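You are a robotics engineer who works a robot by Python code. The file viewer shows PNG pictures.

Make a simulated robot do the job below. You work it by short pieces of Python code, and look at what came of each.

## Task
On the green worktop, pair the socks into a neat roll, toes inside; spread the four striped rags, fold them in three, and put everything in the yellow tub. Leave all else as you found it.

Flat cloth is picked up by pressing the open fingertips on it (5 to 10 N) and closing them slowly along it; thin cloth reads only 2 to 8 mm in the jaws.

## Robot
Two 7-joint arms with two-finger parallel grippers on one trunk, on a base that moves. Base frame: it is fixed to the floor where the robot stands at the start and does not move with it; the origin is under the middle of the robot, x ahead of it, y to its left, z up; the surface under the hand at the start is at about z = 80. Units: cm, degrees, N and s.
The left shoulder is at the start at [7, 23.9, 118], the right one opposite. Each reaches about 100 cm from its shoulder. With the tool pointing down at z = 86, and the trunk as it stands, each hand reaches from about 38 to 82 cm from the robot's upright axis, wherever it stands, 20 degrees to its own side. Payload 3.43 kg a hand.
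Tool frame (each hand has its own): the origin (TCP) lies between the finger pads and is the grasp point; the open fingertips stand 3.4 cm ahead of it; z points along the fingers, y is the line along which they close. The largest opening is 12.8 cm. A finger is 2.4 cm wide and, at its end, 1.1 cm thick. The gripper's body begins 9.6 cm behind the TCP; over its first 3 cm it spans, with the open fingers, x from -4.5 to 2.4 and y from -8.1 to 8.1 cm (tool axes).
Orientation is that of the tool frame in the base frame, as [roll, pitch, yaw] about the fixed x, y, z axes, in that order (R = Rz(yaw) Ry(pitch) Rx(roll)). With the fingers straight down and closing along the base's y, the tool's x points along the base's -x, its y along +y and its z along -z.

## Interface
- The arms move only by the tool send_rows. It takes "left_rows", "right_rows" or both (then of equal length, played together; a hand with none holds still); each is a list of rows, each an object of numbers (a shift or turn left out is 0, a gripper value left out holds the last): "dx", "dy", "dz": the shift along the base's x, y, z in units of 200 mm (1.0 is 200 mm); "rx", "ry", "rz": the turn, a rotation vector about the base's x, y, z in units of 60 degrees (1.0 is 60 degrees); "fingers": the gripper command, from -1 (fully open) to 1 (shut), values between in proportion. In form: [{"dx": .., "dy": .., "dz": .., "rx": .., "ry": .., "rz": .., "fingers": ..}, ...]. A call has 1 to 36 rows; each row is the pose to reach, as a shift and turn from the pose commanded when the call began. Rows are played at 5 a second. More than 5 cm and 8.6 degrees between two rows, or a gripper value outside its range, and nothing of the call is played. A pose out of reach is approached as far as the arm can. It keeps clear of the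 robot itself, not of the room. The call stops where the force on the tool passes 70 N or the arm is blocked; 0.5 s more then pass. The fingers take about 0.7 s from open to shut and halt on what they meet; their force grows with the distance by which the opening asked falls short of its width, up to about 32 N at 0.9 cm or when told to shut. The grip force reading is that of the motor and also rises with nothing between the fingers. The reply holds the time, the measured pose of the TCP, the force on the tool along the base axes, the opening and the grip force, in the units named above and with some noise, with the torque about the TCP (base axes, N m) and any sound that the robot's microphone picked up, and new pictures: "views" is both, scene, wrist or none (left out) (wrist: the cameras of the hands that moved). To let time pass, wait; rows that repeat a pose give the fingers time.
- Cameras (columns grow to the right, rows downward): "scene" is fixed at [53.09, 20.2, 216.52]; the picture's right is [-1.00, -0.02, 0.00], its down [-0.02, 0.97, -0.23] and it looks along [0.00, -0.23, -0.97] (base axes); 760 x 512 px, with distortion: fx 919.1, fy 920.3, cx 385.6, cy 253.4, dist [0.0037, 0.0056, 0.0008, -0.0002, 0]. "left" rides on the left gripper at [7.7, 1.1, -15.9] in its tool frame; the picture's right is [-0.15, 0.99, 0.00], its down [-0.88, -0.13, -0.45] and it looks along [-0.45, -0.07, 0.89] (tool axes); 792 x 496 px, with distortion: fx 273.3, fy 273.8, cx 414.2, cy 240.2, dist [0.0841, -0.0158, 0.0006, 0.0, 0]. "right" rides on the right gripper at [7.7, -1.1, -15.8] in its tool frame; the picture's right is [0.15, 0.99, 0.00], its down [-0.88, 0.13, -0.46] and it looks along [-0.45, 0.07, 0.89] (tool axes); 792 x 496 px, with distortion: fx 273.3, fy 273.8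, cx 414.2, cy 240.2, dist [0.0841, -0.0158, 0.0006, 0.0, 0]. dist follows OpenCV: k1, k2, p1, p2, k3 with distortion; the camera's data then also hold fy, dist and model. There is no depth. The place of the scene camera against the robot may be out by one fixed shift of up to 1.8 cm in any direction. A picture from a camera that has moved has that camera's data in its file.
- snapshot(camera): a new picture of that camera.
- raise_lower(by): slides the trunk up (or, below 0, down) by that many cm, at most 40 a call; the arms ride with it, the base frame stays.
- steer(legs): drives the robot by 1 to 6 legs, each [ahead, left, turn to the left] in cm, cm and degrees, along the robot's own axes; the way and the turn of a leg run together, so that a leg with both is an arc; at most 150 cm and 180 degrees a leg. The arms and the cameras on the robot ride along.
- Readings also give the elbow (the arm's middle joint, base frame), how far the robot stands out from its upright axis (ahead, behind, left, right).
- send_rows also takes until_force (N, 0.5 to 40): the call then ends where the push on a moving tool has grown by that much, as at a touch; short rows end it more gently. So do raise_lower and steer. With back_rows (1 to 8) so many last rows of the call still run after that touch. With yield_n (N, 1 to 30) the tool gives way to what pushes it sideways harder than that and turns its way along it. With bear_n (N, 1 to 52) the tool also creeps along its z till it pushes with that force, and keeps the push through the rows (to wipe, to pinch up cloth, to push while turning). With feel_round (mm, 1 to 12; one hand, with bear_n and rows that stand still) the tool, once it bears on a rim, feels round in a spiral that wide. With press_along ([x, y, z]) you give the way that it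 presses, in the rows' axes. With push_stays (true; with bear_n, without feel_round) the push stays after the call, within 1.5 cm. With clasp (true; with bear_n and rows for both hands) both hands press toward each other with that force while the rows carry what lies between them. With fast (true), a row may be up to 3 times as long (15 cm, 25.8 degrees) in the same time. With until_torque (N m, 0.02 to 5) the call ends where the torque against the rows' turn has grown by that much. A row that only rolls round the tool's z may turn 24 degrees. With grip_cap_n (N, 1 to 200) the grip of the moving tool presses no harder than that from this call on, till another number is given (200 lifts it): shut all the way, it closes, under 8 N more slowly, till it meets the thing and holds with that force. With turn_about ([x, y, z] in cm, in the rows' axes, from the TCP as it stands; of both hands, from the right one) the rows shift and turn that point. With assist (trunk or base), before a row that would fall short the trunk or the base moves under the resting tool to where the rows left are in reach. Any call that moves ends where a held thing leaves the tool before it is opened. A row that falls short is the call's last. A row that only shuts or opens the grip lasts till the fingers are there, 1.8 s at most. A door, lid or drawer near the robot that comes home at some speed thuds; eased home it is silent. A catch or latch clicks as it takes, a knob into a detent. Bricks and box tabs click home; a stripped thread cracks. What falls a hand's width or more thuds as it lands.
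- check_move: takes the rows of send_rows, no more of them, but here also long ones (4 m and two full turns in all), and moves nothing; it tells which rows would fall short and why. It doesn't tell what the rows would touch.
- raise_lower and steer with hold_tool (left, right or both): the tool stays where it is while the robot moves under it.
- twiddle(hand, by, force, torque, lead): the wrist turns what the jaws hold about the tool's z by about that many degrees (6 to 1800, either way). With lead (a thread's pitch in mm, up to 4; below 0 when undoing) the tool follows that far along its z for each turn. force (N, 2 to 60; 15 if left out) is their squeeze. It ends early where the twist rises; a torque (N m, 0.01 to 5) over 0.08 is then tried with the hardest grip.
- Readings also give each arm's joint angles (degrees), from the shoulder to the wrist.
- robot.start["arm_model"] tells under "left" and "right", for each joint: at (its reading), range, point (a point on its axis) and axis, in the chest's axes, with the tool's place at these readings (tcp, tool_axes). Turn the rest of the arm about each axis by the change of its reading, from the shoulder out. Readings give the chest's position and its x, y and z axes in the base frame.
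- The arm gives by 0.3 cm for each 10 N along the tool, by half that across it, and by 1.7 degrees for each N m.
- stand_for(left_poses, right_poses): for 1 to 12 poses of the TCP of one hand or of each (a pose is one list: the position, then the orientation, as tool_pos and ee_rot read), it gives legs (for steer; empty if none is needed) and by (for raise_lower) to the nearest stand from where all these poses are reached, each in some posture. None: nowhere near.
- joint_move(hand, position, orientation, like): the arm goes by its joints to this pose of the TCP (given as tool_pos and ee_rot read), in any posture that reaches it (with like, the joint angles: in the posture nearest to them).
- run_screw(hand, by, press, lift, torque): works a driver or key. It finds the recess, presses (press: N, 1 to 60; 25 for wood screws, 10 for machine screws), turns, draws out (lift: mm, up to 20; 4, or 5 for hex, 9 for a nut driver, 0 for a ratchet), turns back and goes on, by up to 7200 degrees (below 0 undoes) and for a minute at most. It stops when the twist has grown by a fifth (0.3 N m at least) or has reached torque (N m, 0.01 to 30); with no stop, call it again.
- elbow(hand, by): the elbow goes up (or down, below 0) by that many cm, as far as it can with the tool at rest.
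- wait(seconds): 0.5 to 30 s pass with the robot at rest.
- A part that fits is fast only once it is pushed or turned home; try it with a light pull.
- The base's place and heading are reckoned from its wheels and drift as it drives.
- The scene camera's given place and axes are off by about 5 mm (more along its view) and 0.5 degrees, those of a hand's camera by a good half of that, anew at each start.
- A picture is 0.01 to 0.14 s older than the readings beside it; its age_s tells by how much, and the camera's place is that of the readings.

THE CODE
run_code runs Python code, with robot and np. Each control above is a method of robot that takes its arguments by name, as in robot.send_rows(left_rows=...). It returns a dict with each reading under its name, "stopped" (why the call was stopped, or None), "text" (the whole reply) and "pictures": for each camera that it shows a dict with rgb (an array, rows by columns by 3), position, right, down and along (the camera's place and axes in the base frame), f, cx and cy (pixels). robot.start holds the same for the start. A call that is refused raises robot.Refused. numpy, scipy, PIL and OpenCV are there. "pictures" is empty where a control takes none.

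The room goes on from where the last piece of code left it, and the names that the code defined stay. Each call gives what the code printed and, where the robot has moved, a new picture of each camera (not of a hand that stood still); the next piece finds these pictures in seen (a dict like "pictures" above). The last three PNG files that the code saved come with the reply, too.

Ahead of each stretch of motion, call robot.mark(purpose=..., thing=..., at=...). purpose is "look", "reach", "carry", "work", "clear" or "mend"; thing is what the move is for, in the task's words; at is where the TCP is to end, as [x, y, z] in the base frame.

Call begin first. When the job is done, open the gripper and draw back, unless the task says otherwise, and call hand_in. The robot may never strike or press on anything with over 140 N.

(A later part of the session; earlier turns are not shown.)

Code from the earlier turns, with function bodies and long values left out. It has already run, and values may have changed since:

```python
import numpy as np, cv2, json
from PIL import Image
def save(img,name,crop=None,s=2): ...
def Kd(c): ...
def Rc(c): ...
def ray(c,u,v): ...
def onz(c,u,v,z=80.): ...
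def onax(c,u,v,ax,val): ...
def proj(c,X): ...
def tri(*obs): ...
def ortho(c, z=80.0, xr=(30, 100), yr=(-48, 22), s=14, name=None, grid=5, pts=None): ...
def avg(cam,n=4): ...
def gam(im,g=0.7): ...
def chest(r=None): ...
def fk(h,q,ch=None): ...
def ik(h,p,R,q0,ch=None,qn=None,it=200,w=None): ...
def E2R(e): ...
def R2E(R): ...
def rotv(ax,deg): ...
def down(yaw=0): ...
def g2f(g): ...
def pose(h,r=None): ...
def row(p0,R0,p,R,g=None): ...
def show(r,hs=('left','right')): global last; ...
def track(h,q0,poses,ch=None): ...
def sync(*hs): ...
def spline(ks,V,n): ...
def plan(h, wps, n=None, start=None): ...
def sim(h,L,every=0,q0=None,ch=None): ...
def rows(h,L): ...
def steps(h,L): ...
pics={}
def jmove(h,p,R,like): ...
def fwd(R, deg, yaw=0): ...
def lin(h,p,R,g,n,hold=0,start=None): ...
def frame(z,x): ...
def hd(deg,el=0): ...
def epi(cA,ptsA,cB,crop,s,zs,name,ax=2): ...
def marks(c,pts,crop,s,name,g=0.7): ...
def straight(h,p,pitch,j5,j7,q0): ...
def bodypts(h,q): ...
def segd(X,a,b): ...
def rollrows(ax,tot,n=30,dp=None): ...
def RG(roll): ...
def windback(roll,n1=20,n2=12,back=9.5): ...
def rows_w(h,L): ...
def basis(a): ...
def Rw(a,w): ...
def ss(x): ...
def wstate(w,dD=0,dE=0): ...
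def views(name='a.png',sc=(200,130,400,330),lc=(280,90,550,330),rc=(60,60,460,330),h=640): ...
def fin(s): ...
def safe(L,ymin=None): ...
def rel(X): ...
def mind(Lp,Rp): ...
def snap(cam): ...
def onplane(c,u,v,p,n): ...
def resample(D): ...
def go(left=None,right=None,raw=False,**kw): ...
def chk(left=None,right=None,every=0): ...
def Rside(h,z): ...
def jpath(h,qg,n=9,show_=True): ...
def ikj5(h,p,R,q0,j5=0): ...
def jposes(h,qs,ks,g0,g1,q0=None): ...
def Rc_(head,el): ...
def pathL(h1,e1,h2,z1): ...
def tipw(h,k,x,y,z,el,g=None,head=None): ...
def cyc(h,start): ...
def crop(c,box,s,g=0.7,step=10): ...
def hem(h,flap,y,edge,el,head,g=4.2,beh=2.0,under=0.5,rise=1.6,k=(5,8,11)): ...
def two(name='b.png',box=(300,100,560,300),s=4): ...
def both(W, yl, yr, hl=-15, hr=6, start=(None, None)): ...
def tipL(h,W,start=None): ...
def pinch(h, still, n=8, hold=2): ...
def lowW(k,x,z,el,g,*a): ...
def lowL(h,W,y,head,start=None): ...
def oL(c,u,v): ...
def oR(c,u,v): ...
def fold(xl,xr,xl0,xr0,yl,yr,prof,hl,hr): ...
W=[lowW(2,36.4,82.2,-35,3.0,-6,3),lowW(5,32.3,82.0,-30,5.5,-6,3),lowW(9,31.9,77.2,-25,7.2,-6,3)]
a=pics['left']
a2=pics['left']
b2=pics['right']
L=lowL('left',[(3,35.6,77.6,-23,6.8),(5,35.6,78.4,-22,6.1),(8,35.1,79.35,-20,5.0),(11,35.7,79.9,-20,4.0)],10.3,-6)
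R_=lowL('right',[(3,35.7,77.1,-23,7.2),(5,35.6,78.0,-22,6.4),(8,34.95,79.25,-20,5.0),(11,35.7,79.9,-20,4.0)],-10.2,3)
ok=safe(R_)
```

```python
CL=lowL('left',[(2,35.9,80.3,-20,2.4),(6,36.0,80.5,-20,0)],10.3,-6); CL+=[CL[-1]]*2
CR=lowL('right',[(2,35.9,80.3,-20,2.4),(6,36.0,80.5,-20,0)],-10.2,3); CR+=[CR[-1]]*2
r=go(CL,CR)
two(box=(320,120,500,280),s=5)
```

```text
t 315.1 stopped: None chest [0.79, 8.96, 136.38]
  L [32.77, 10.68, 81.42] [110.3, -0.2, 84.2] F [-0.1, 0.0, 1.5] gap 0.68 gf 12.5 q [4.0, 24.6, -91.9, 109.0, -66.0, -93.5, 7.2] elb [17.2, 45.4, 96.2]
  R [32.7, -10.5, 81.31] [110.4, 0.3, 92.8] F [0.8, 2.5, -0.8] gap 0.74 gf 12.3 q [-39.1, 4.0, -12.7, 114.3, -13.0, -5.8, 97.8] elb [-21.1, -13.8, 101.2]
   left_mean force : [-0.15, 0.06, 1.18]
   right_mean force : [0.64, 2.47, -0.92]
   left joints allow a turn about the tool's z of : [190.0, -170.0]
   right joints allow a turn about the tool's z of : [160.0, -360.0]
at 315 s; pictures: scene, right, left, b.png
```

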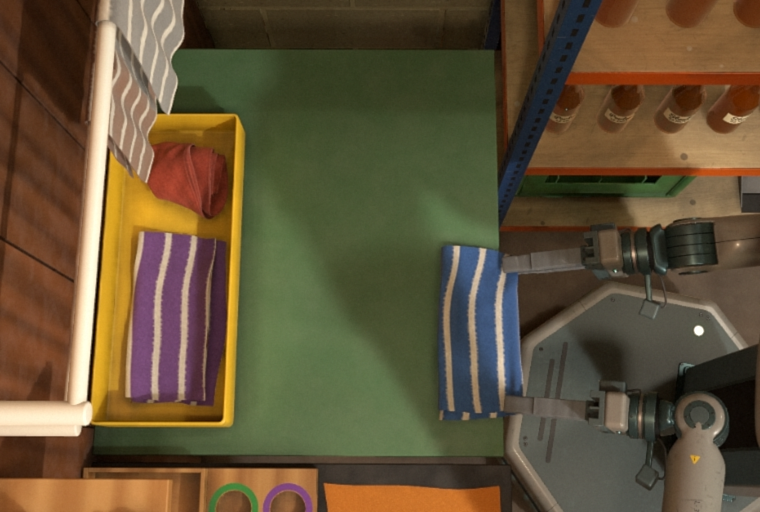

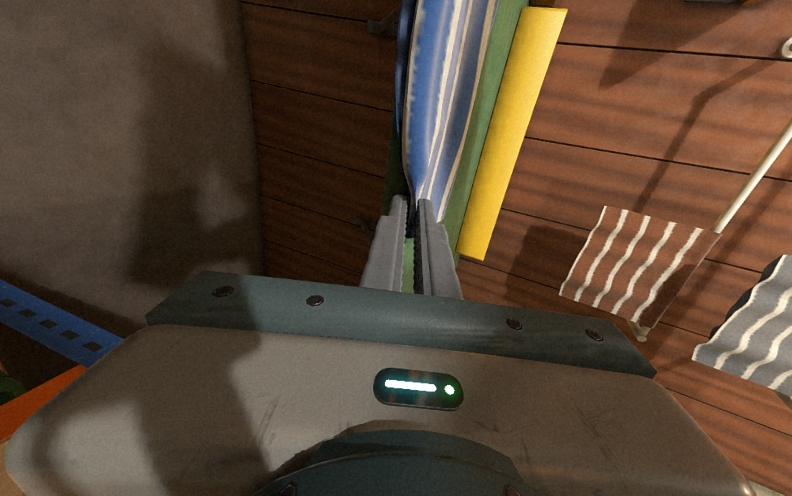

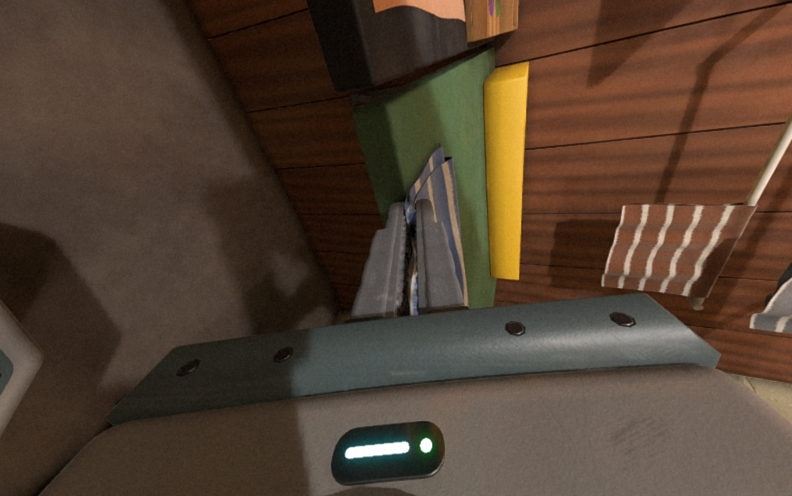

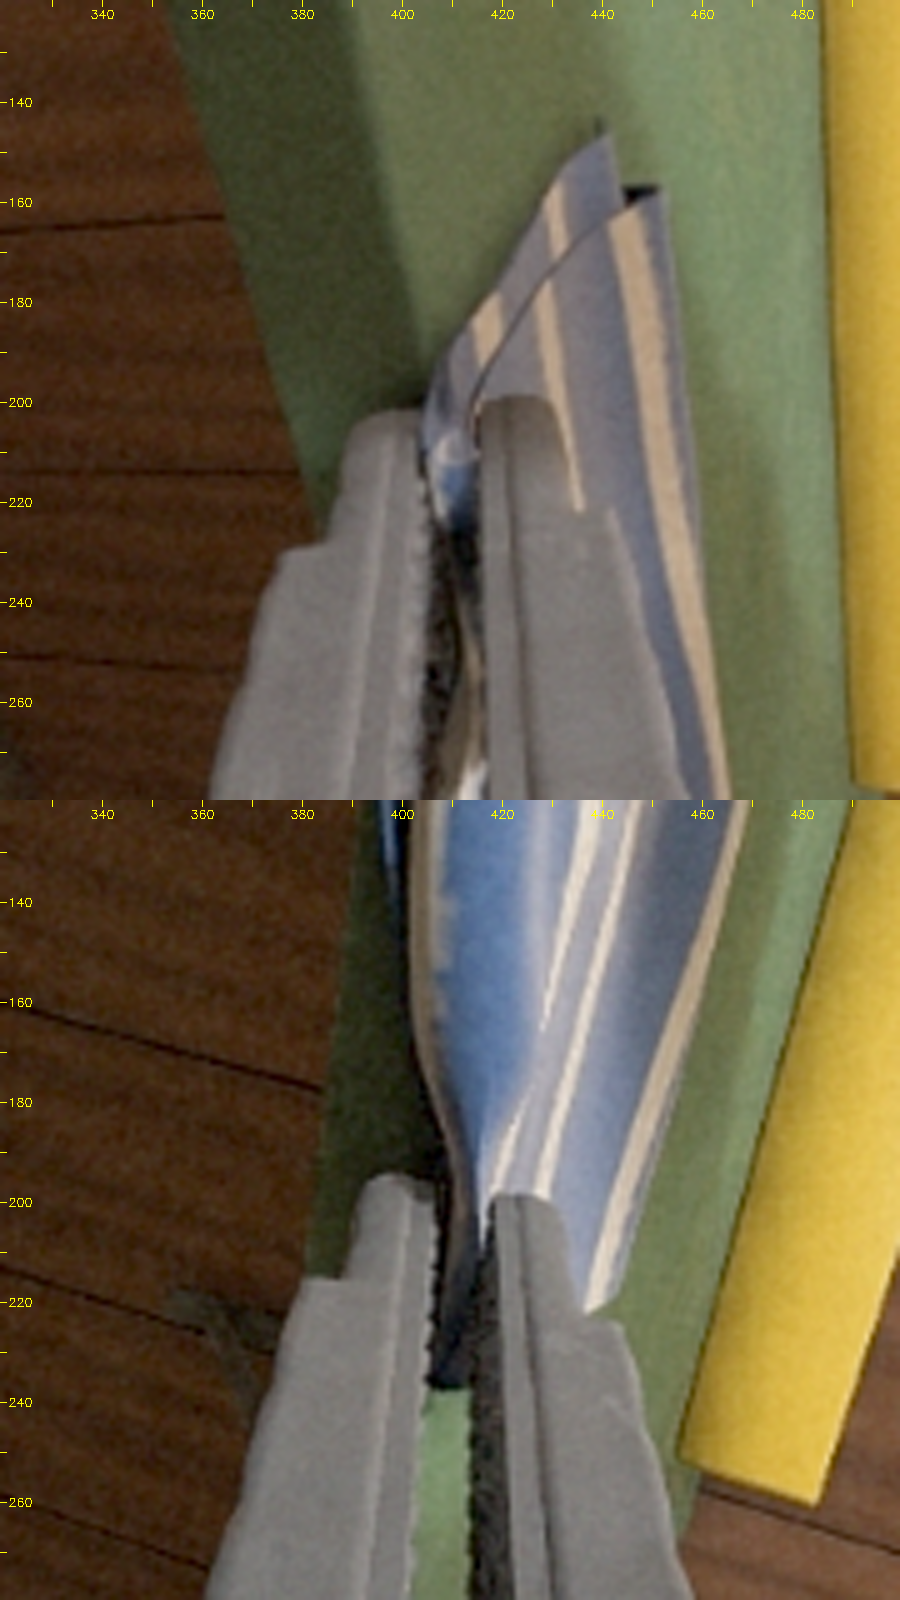

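```python
def carry(yl,yr,dy,dz=0):
    P=[(3,37.3,84.5,-20,0),(7,44,91,-18,.1),(12,56,96.5,-18,.35),(19,76,99,-20,.8),(24,87,97.7+dz/2,-22,1),(28,90.3,93+dz,-28,1)]
    return both([(k,x,z,el,0,-6,3,yl+dy*s,yr+dy*s) for k,x,z,el,s in P],0,0)
L,R_=carry(10.3,-10.2,-1.4,1.0)
chk(L,R_); ok=safe(R_)
robot.mark(purpose='carry',thing='folded blue rag',at=[80.5,9.0,85.8])
r=go(L[:7],R_[:7])
two(box=(250,100,520,300),s=4)
```

```text
steps left 28 (np.float64(3.05), np.float64(1.9))
 sim left err 0 margins [ 71.  43.  55.  17.  99.  20. 155.] q end [ 50.5  20.4 -66.8  72.2  -4.7 -52.6 -16.7] elb end [ 45.7  37.5 111.4] elb y 37.5 46.4 zmin 96.4
 steps right 28 (np.float64(3.05), np.float64(1.9))
 sim right err 0 margins [ 27.  18. 129.  16. 151.  68.  74.] q end [ 39.4  -5.2 -16.1  57.7   1.2 -35.4  95.8] elb end [ 32.9 -16.3 105.7] elb y -16.8 -14.1 zmin 93.5
 check: every row is in reach
 shelf clearance 12.4 elbow end [ 32.9 -16.3 105.7]
t 317.6 stopped: None chest [0.9, 8.95, 136.36]
  L [40.79, 10.55, 91.8] [108.3, 0.0, 84.2] F [-0.6, 0.1, -0.1] gap 0.68 gf 13.1 q [12.3, 27.3, -87.3, 124.9, -58.6, -96.0, -6.4] elb [23.3, 46.3, 97.8]
  R [40.71, -10.6, 91.68] [108.3, 0.1, 92.8] F [1.3, 2.7, -2.0] gap 0.72 gf 10.9 q [-29.7, 5.7, -16.8, 127.9, -12.0, -26.5, 98.7] elb [-15.3, -15.9, 97.7]
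   left joints allow a turn about the tool's z of : [180.0, -210.0]
   right joints allow a turn about the tool's z of : [70.0, -360.0]
at 318 s; pictures: scene, right, left, b.png
```

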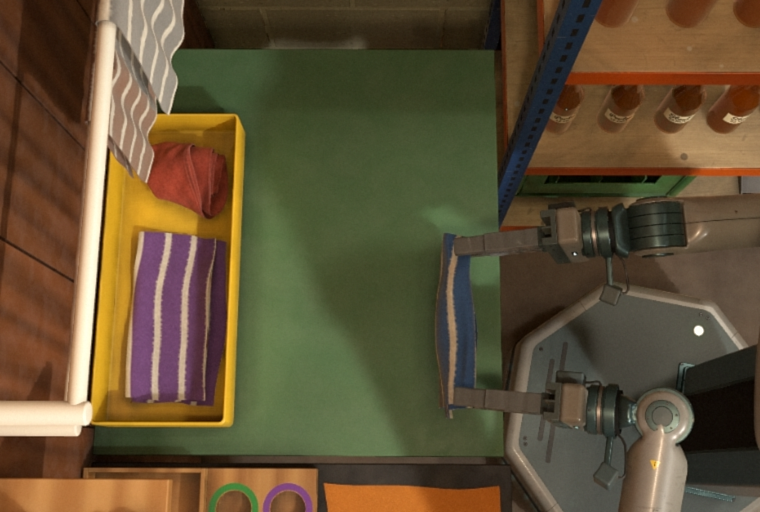

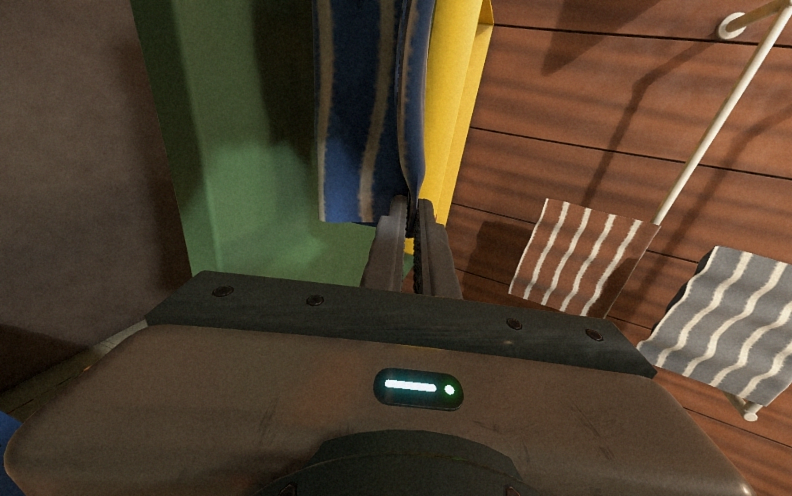

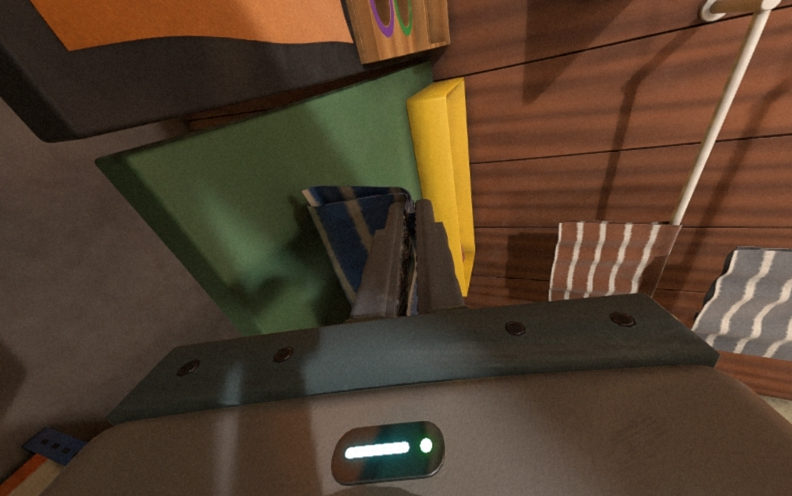

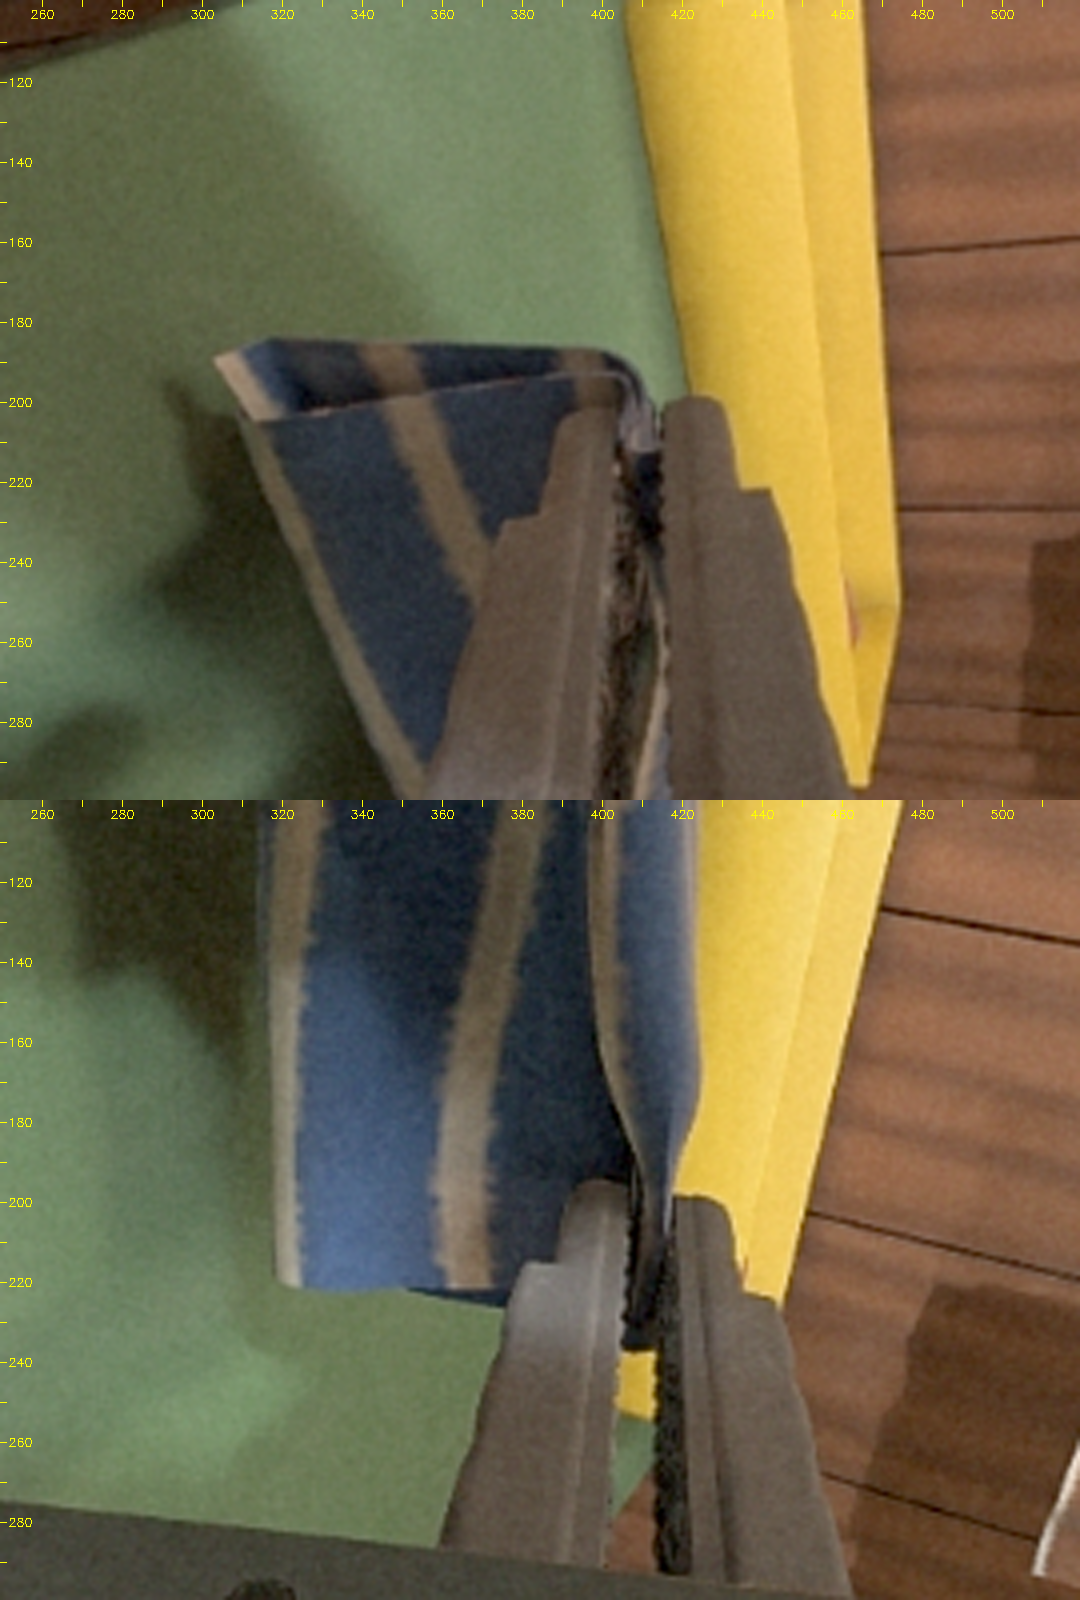

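```python
def laydown(yl,yr,dz,start,xe=91.0,xt=81.8):
    W=[(2,xe,91.0+dz,-30,0),(4,xe-0.4,89.3+dz,-34,0),(7,xe-3.6,86.1+dz,-48,0),(10,xt+2.1,83.3+dz,-60,0),(13,xt,81.9+dz,-64,0)]
    A,B=both(W,yl,yr,-6,3,start=start)
    W=[lowW(2,xt,81.9+dz,-64,2.4),lowW(4,xt-1.3,83.7+dz,-64,2.8),lowW(8,78.6,91+dz,-52,3.2)]
    A2,B2=both(W,yl,yr,-6,3,start=(A[-1],B[-1]))
    return A,B,A2,B2
A,B,A2,B2=laydown(8.9,-11.6,1.1,(L[-1],R_[-1]))
chk(L[7:]+A,R_[7:]+B); ok=safe(R_[7:]+B+B2)
if ok>1.5:
    r=go(L[7:]+A,R_[7:]+B)
    two(box=(200,20,600,320),s=3)
```

```text
steps left 34 (np.float64(3.05), np.float64(5.18))
 sim left err 0.01 margins [ 81.  40.  62.  17. 109.  20. 134.] q end [ 54.7  16.9 -68.9  62.9  35.9 -65.4 -38.3] elb end [ 47.5  34.6 113.3] elb y 34.6 46.3 zmin 98.4
 steps right 34 (np.float64(3.05), np.float64(5.18))
 sim right err 0.01 margins [ 40.  16. 129.  15. 153.  49.  74.] q end [ 46.3  -6.4 -17.8  45.6   6.6 -65.9  94.5] elb end [ 36.4 -15.9 109.5] elb y -17.3 -15.9 zmin 93.5
 check: every row is in reach
 shelf clearance 11.6 elbow end [ 31.4 -17.5 104.2]
t 326.4 stopped: None chest [1.42, 8.91, 136.41]
  L [80.19, 9.14, 85.87] [154.3, 0.0, 84.2] F [-0.1, 0.4, 0.3] gap 0.42 gf 4.2 q [53.9, 17.9, -68.0, 66.1, 34.6, -67.3, -37.1] elb [47.5, 35.4, 112.9]
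  R [80.21, -11.77, 85.7] [154.3, 0.1, 93.0] F [-0.2, 0.9, -1.3] gap 0.7 gf 10.8 q [44.4, -6.1, -17.4, 49.8, 5.8, -68.0, 94.5] elb [35.9, -16.0, 108.3]
   left joints allow a turn about the tool's z of : [160.0, -250.0]
   right joints allow a turn about the tool's z of : [90.0, -300.0]
at 326 s; pictures: scene, right, left, b.png
```

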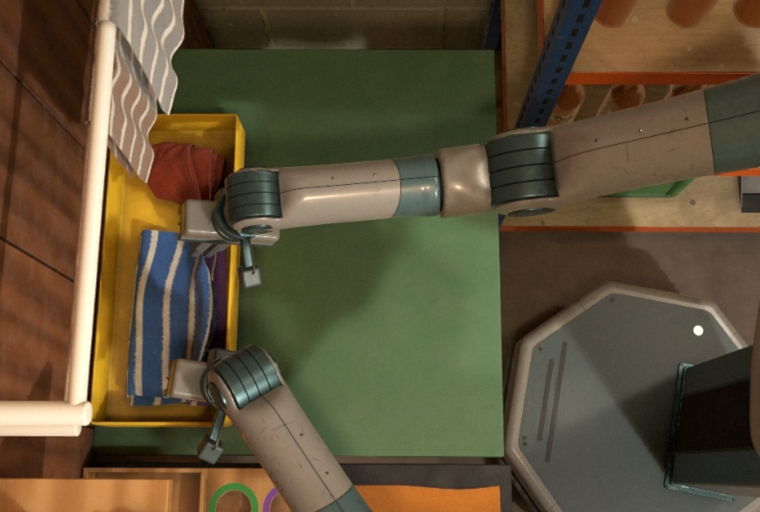

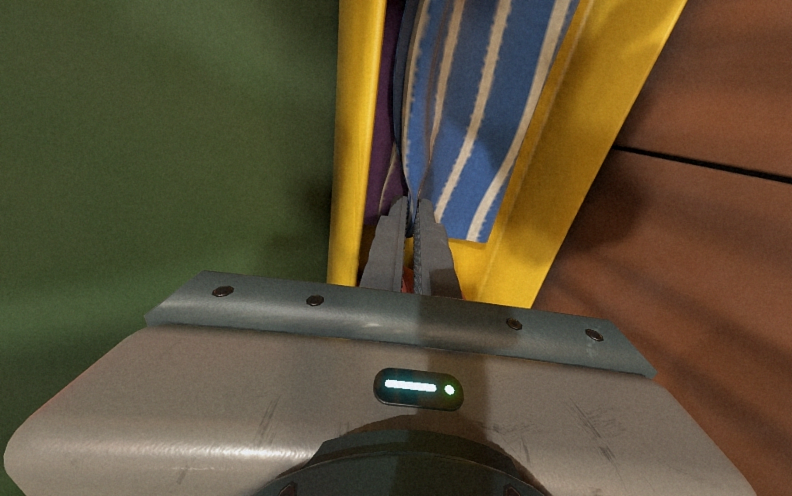

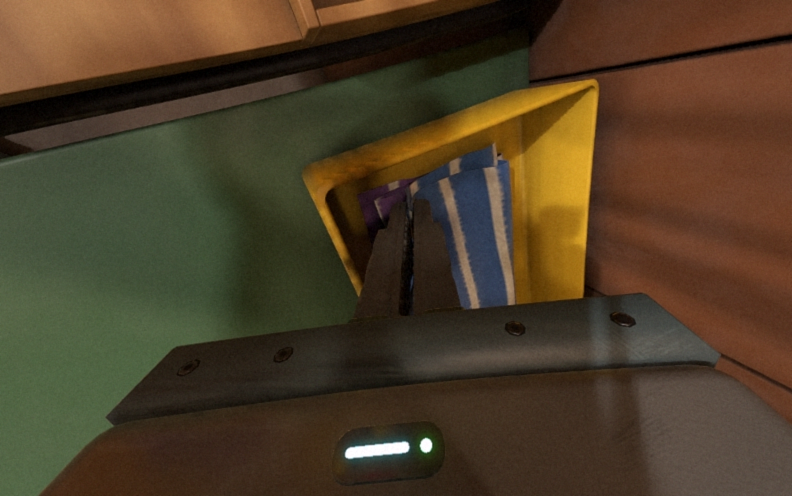

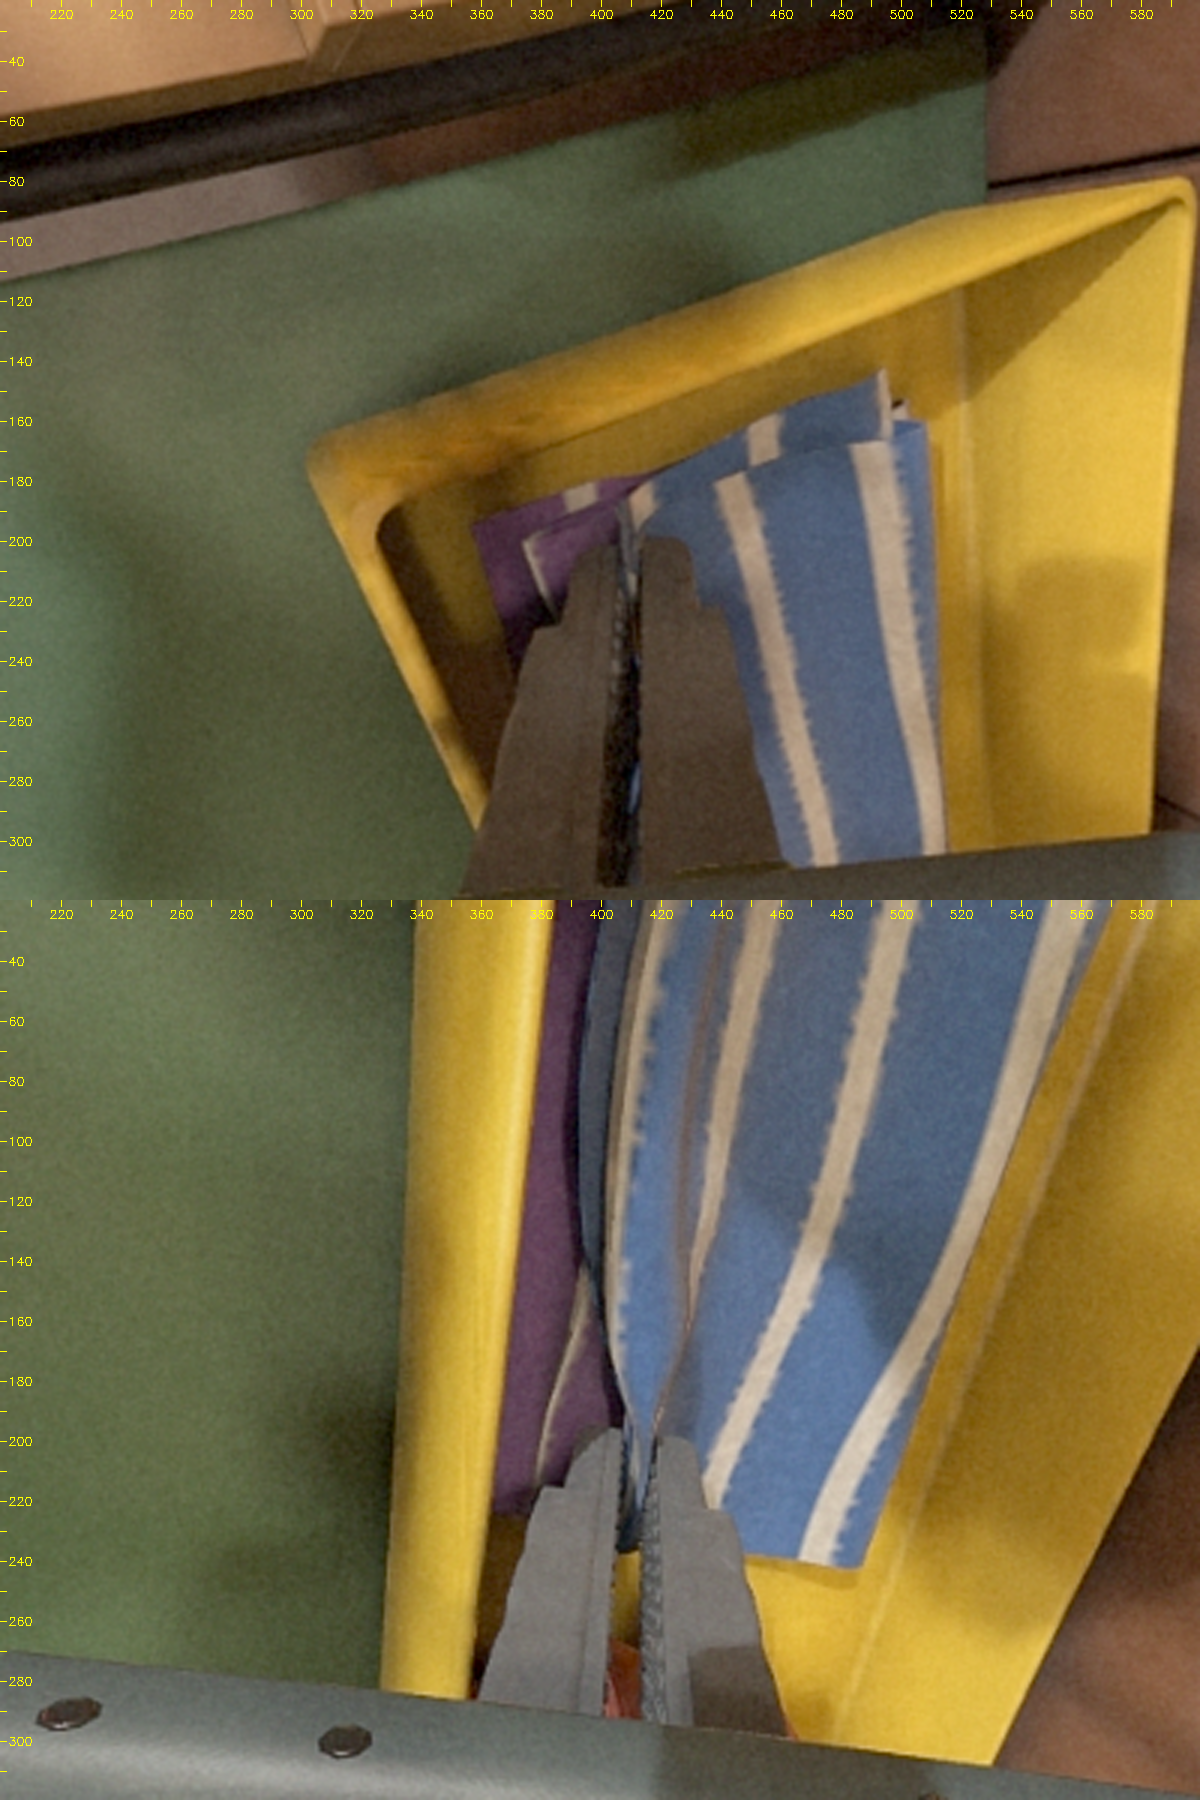

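```python
robot.mark(purpose='clear',thing='folded blue rag',at=A2[-1][0].round(1).tolist())
r=go(A2,B2)
two(box=(200,20,600,320),s=3)
cS6=snap('scene')
Image.fromarray(crop(cS6,(90,0,210,200),6)).save('a.png')
```

```text
t 328.7 stopped: None chest [1.39, 8.92, 136.39]
  L [77.67, 9.24, 95.57] [142.5, 0.1, 84.2] F [-0.4, 0.3, -0.6] gap 3.12 gf 0.0 q [54.5, 25.3, -68.5, 89.8, 24.5, -76.1, -25.2] elb [47.3, 40.8, 114.1]
  R [77.59, -11.81, 95.44] [142.5, 0.3, 92.9] F [0.5, 0.8, -1.0] gap 3.12 gf 0.0 q [35.9, -2.8, -18.3, 79.4, 4.4, -76.7, 96.8] elb [31.1, -17.6, 103.6]
   left joints allow a turn about the tool's z of : [200.0, -200.0]
   right joints allow a turn about the tool's z of : [50.0, -360.0]
at 329 s; pictures: scene, right, left, b.png, a.png
```

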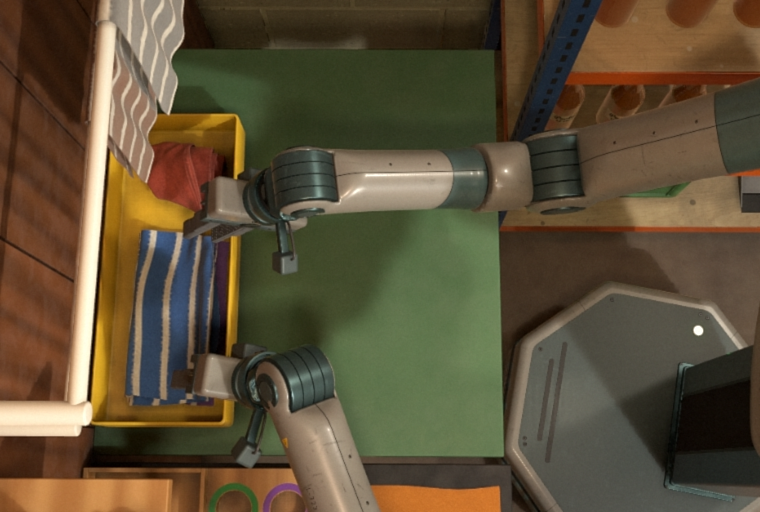

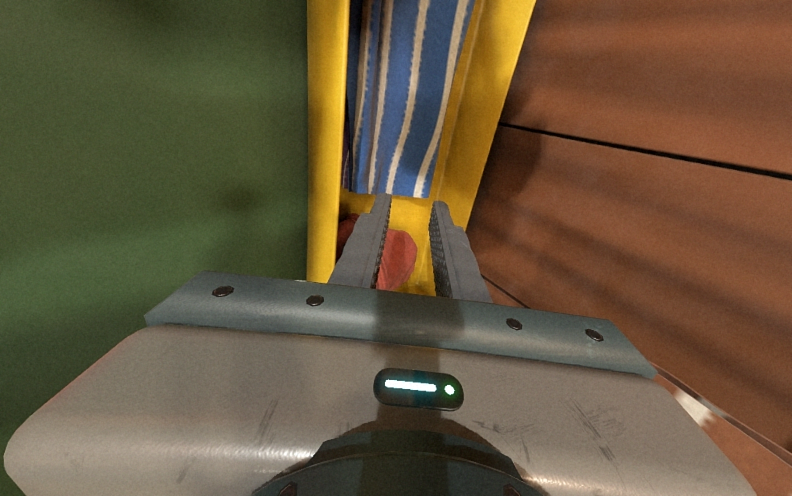

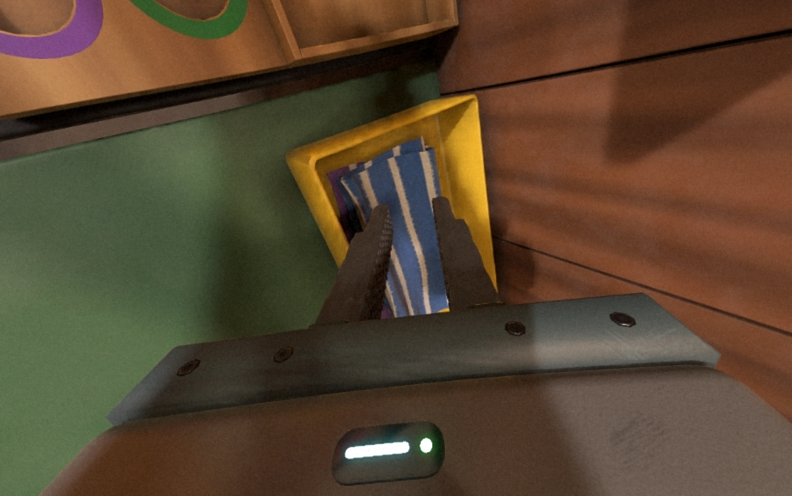

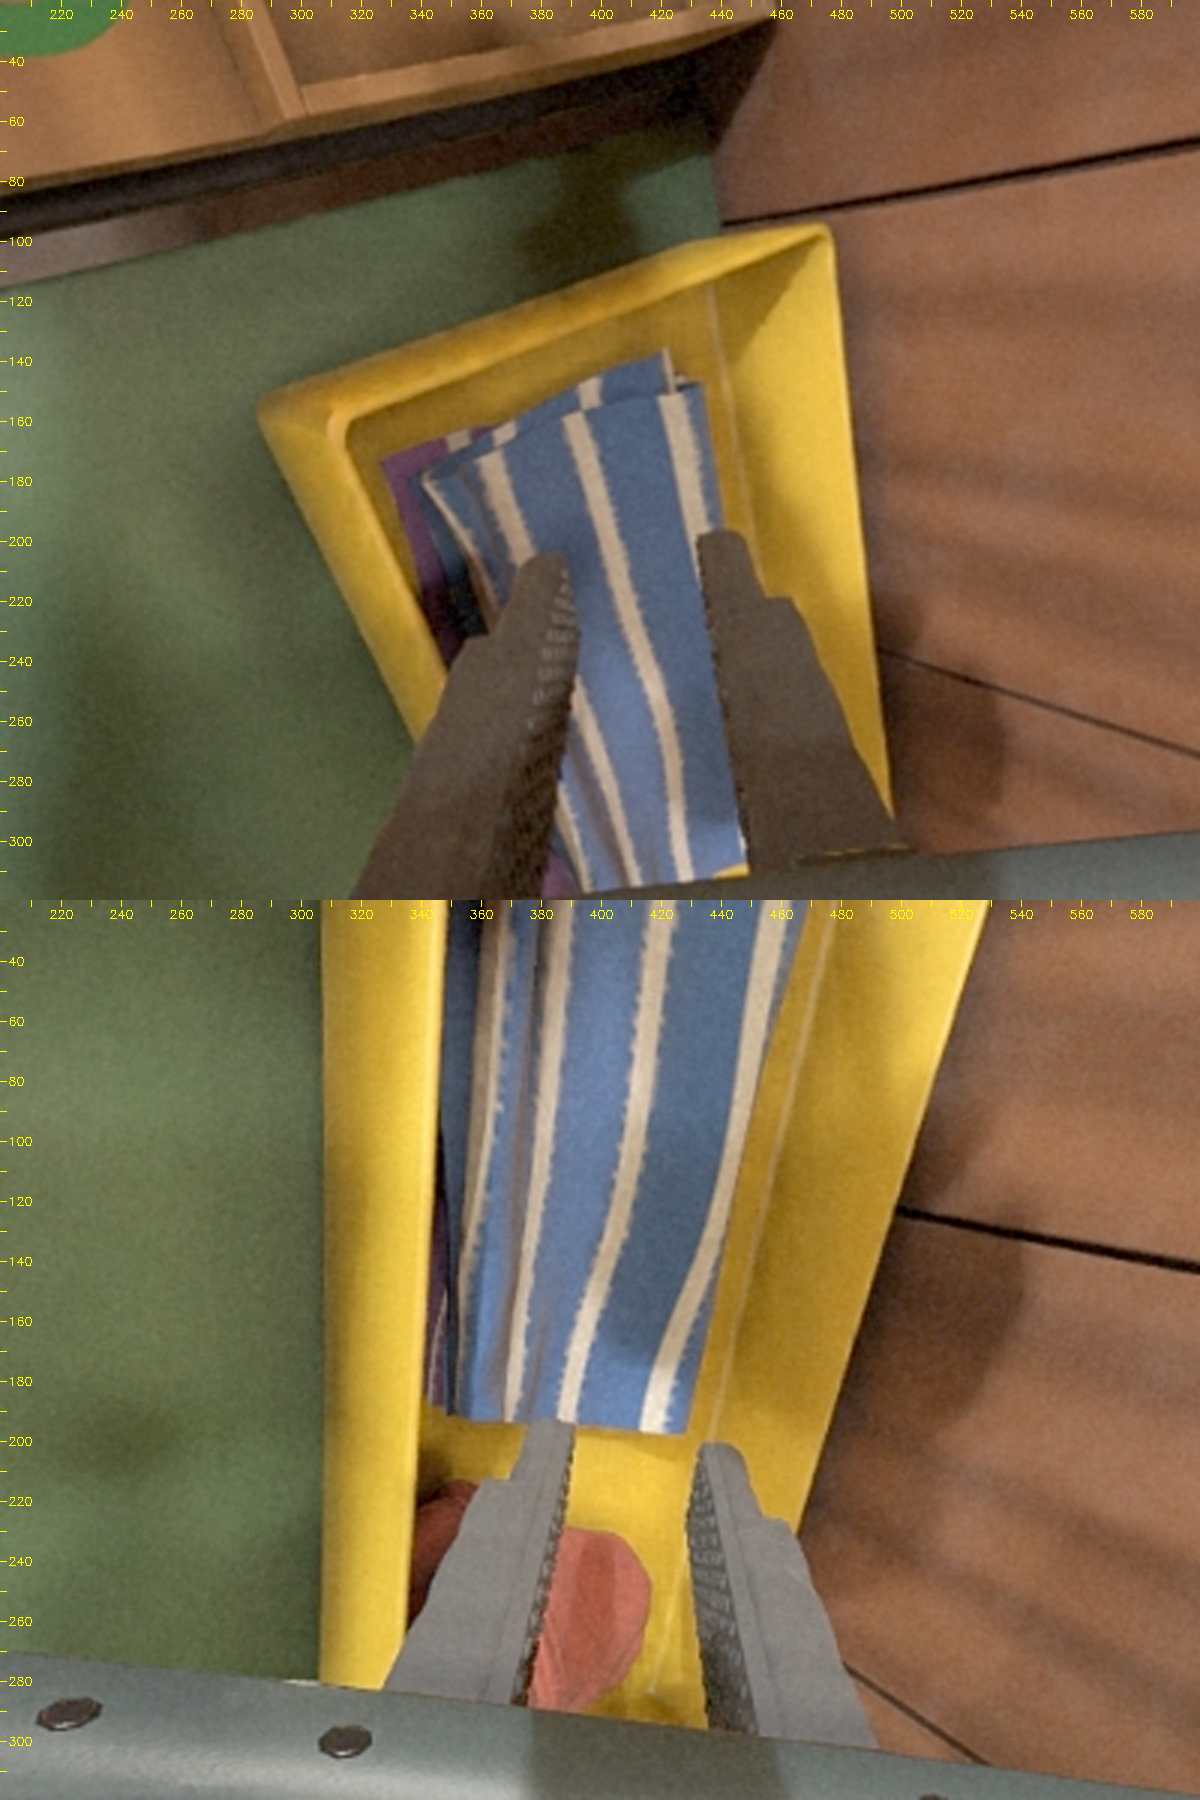

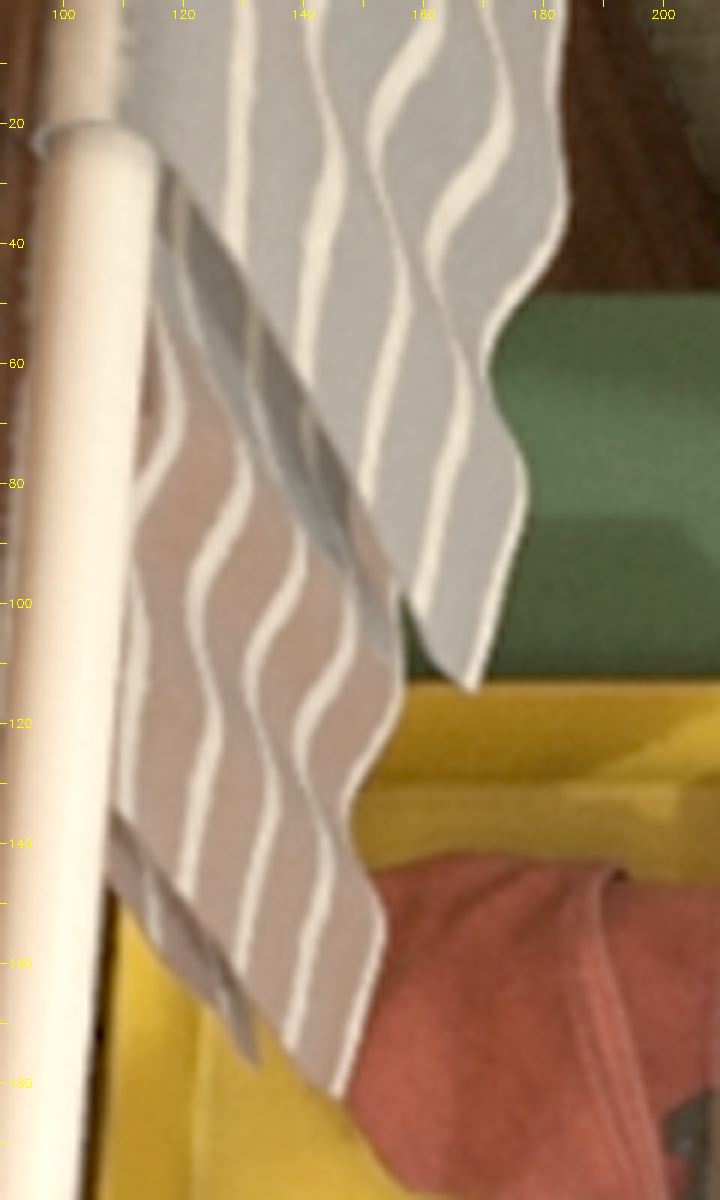

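```python
for hr in [(3,0,-6,-8),(6,0,-4,-6),(-2,-8,-12,-12),(0,-12,-16,-14)]:
    R_=tipL('right',[(5,75,-15,100,-22,3.4,hr[0]),(11,72.5,-25,110,18,3.6,hr[1]),(17,73.3,-34,121,50,3.6,hr[2]),(21,74.8,-35.8,126.2,60,3.6,hr[3])])
    print(hr); sim('right',R_); safe(R_)
for hl in [(-10,-18,-20,-18),(-14,-25,-25,-22)]:
    L=tipL('left',[(5,75,6,100,-22,3.4,hl[0]),(11,72.5,-4.5,110,18,3.6,hl[1]),(17,73.6,-14.3,121.5,50,3.6,hl[2]),(21,75.2,-16.4,126.9,60,3.6,hl[3])])
    print(hl); sim('left',L)
print(mind(L,R_))
```

```text
(3, 0, -6, -8)
 sim right err 0.01 margins [ 77.  21. 129.  40. 160.  41.  74.] q end [34.   7.5 -0.8 61.   3.6 55.  96.1] elb end [ 28.6 -25.9 103. ] elb y -25.9 -18.0 zmin 95.3
 shelf clearance 1.8 elbow end [ 28.6 -25.9 103. ]
(6, 0, -4, -6)
 sim right err 0 margins [ 77.  21. 129.  40. 155.  41.  76.] q end [34.2 10.1 -5.3 60.7  8.6 55.6 95.5] elb end [ 28.2 -27.6 103.3] elb y -27.6 -18.1 zmin 95.4
 shelf clearance 0.3 elbow end [ 28.2 -27.6 103.3]
(-2, -8, -12, -12)
 sim right err 0.01 margins [ 76.  20. 129.  40. 145.  41.  64.] q end [ 34.7  -0.5  13.4  61.4 -13.8  55.3 101.7] elb end [ 30. -21. 103.] elb y -21.0 -16.4 zmin 94.7
 shelf clearance 6.6 elbow end [ 30. -21. 103.]
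(0, -12, -16, -14)
 sim right err 0.01 margins [ 75.  16. 129.  40. 142.  41.  67.] q end [ 34.9  -2.1  15.7  61.4 -16.   55.5 100.8] elb end [ 30.3 -19.9 103.1] elb y -19.9 -12.9 zmin 94.8
 shelf clearance 7.6 elbow end [ 30.3 -19.9 103.1]
(-10, -18, -20, -18)
 sim left err 0.01 margins [108.  13.  63.  36.  65.  31. 124.] q end [ 58.  -10.1 -83.6  39.2 -99.3 -84.4  48. ] elb end [ 44.9  14.5 114.7] elb y 14.5 43.5 zmin 106.2
(-14, -25, -25, -22)
 sim left err 0.01 margins [106.  14.  69.  35.  57.  34. 120.] q end [  56.    -9.   -77.7   40.9 -106.7  -80.5   51.9] elb end [ 44.7  15.4 113.6] elb y 15.4 45.0 zmin 105.3
[10. 11. 11. 11. 12. 12. 12. 11. 11. 10. 10. 10. 10. 10.  9.  9.  9.  9.  9.  9.  9.]
at 329 s; pictures: none, as the robot has not moved
```

```python
R_=tipL('right',[(5,75,-15,100,-22,3.4,-2),(11,72.5,-25,110,18,3.6,-7),(17,73.3,-34,121,50,3.6,-11),(21,74.8,-35.8,126.2,60,3.6,-11)])
L=tipL('left',[(5,75,6,100,-22,3.4,-10),(11,72.5,-4.5,110,18,3.6,-18),(17,73.6,-14.3,121.5,50,3.6,-19),(21,75.2,-16.4,126.9,60,3.6,-16)])
chk(L,R_); ok=safe(R_)
if ok>3:
    robot.mark(purpose='reach',thing='grey striped rag',at=L[-1][0].round(1).tolist())
    r=go(L,R_)
    two(box=(300,90,560,300),s=4)
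```

```text
steps left 21 (np.float64(2.64), np.float64(7.33))
 sim left err 0.01 margins [108.  12.  63.  36.  65.  30. 126.] q end [ 57.9 -10.9 -83.3  38.1 -98.9 -85.1  46.4] elb end [ 44.7  14.  114.7] elb y 14.0 43.5 zmin 106.2
 steps right 21 (np.float64(2.42), np.float64(7.37))
 sim right err 0.01 margins [ 76.  21. 129.  40. 147.  41.  64.] q end [ 34.5   0.4  12.1  61.3 -12.6  55.2 102. ] elb end [ 29.8 -21.5 103. ] elb y -21.5 -17.3 zmin 94.8
 check: every row is in reach
 shelf clearance 6.1 elbow end [ 29.8 -21.5 103. ]
t 334.3 stopped: None chest [1.35, 8.71, 136.32]
  L [73.5, -15.84, 123.68] [30.5, -0.1, 74.1] F [2.3, -3.0, 3.4] gap 3.4 gf 0.0 q [57.4, -9.2, -82.7, 42.5, -99.3, -84.3, 43.9] elb [45.0, 15.2, 114.2]
  R [72.98, -35.58, 122.94] [30.5, 0.0, 78.8] F [2.1, 2.2, -1.9] gap 3.4 gf 0.0 q [33.2, 0.9, 10.7, 63.9, -10.8, 53.5, 101.2] elb [28.9, -21.7, 102.3]
   left joints allow a turn about the tool's z of : [220.0, -120.0]
   right joints allow a turn about the tool's z of : [100.0, -230.0]
at 334 s; pictures: scene, right, left, b.png
```

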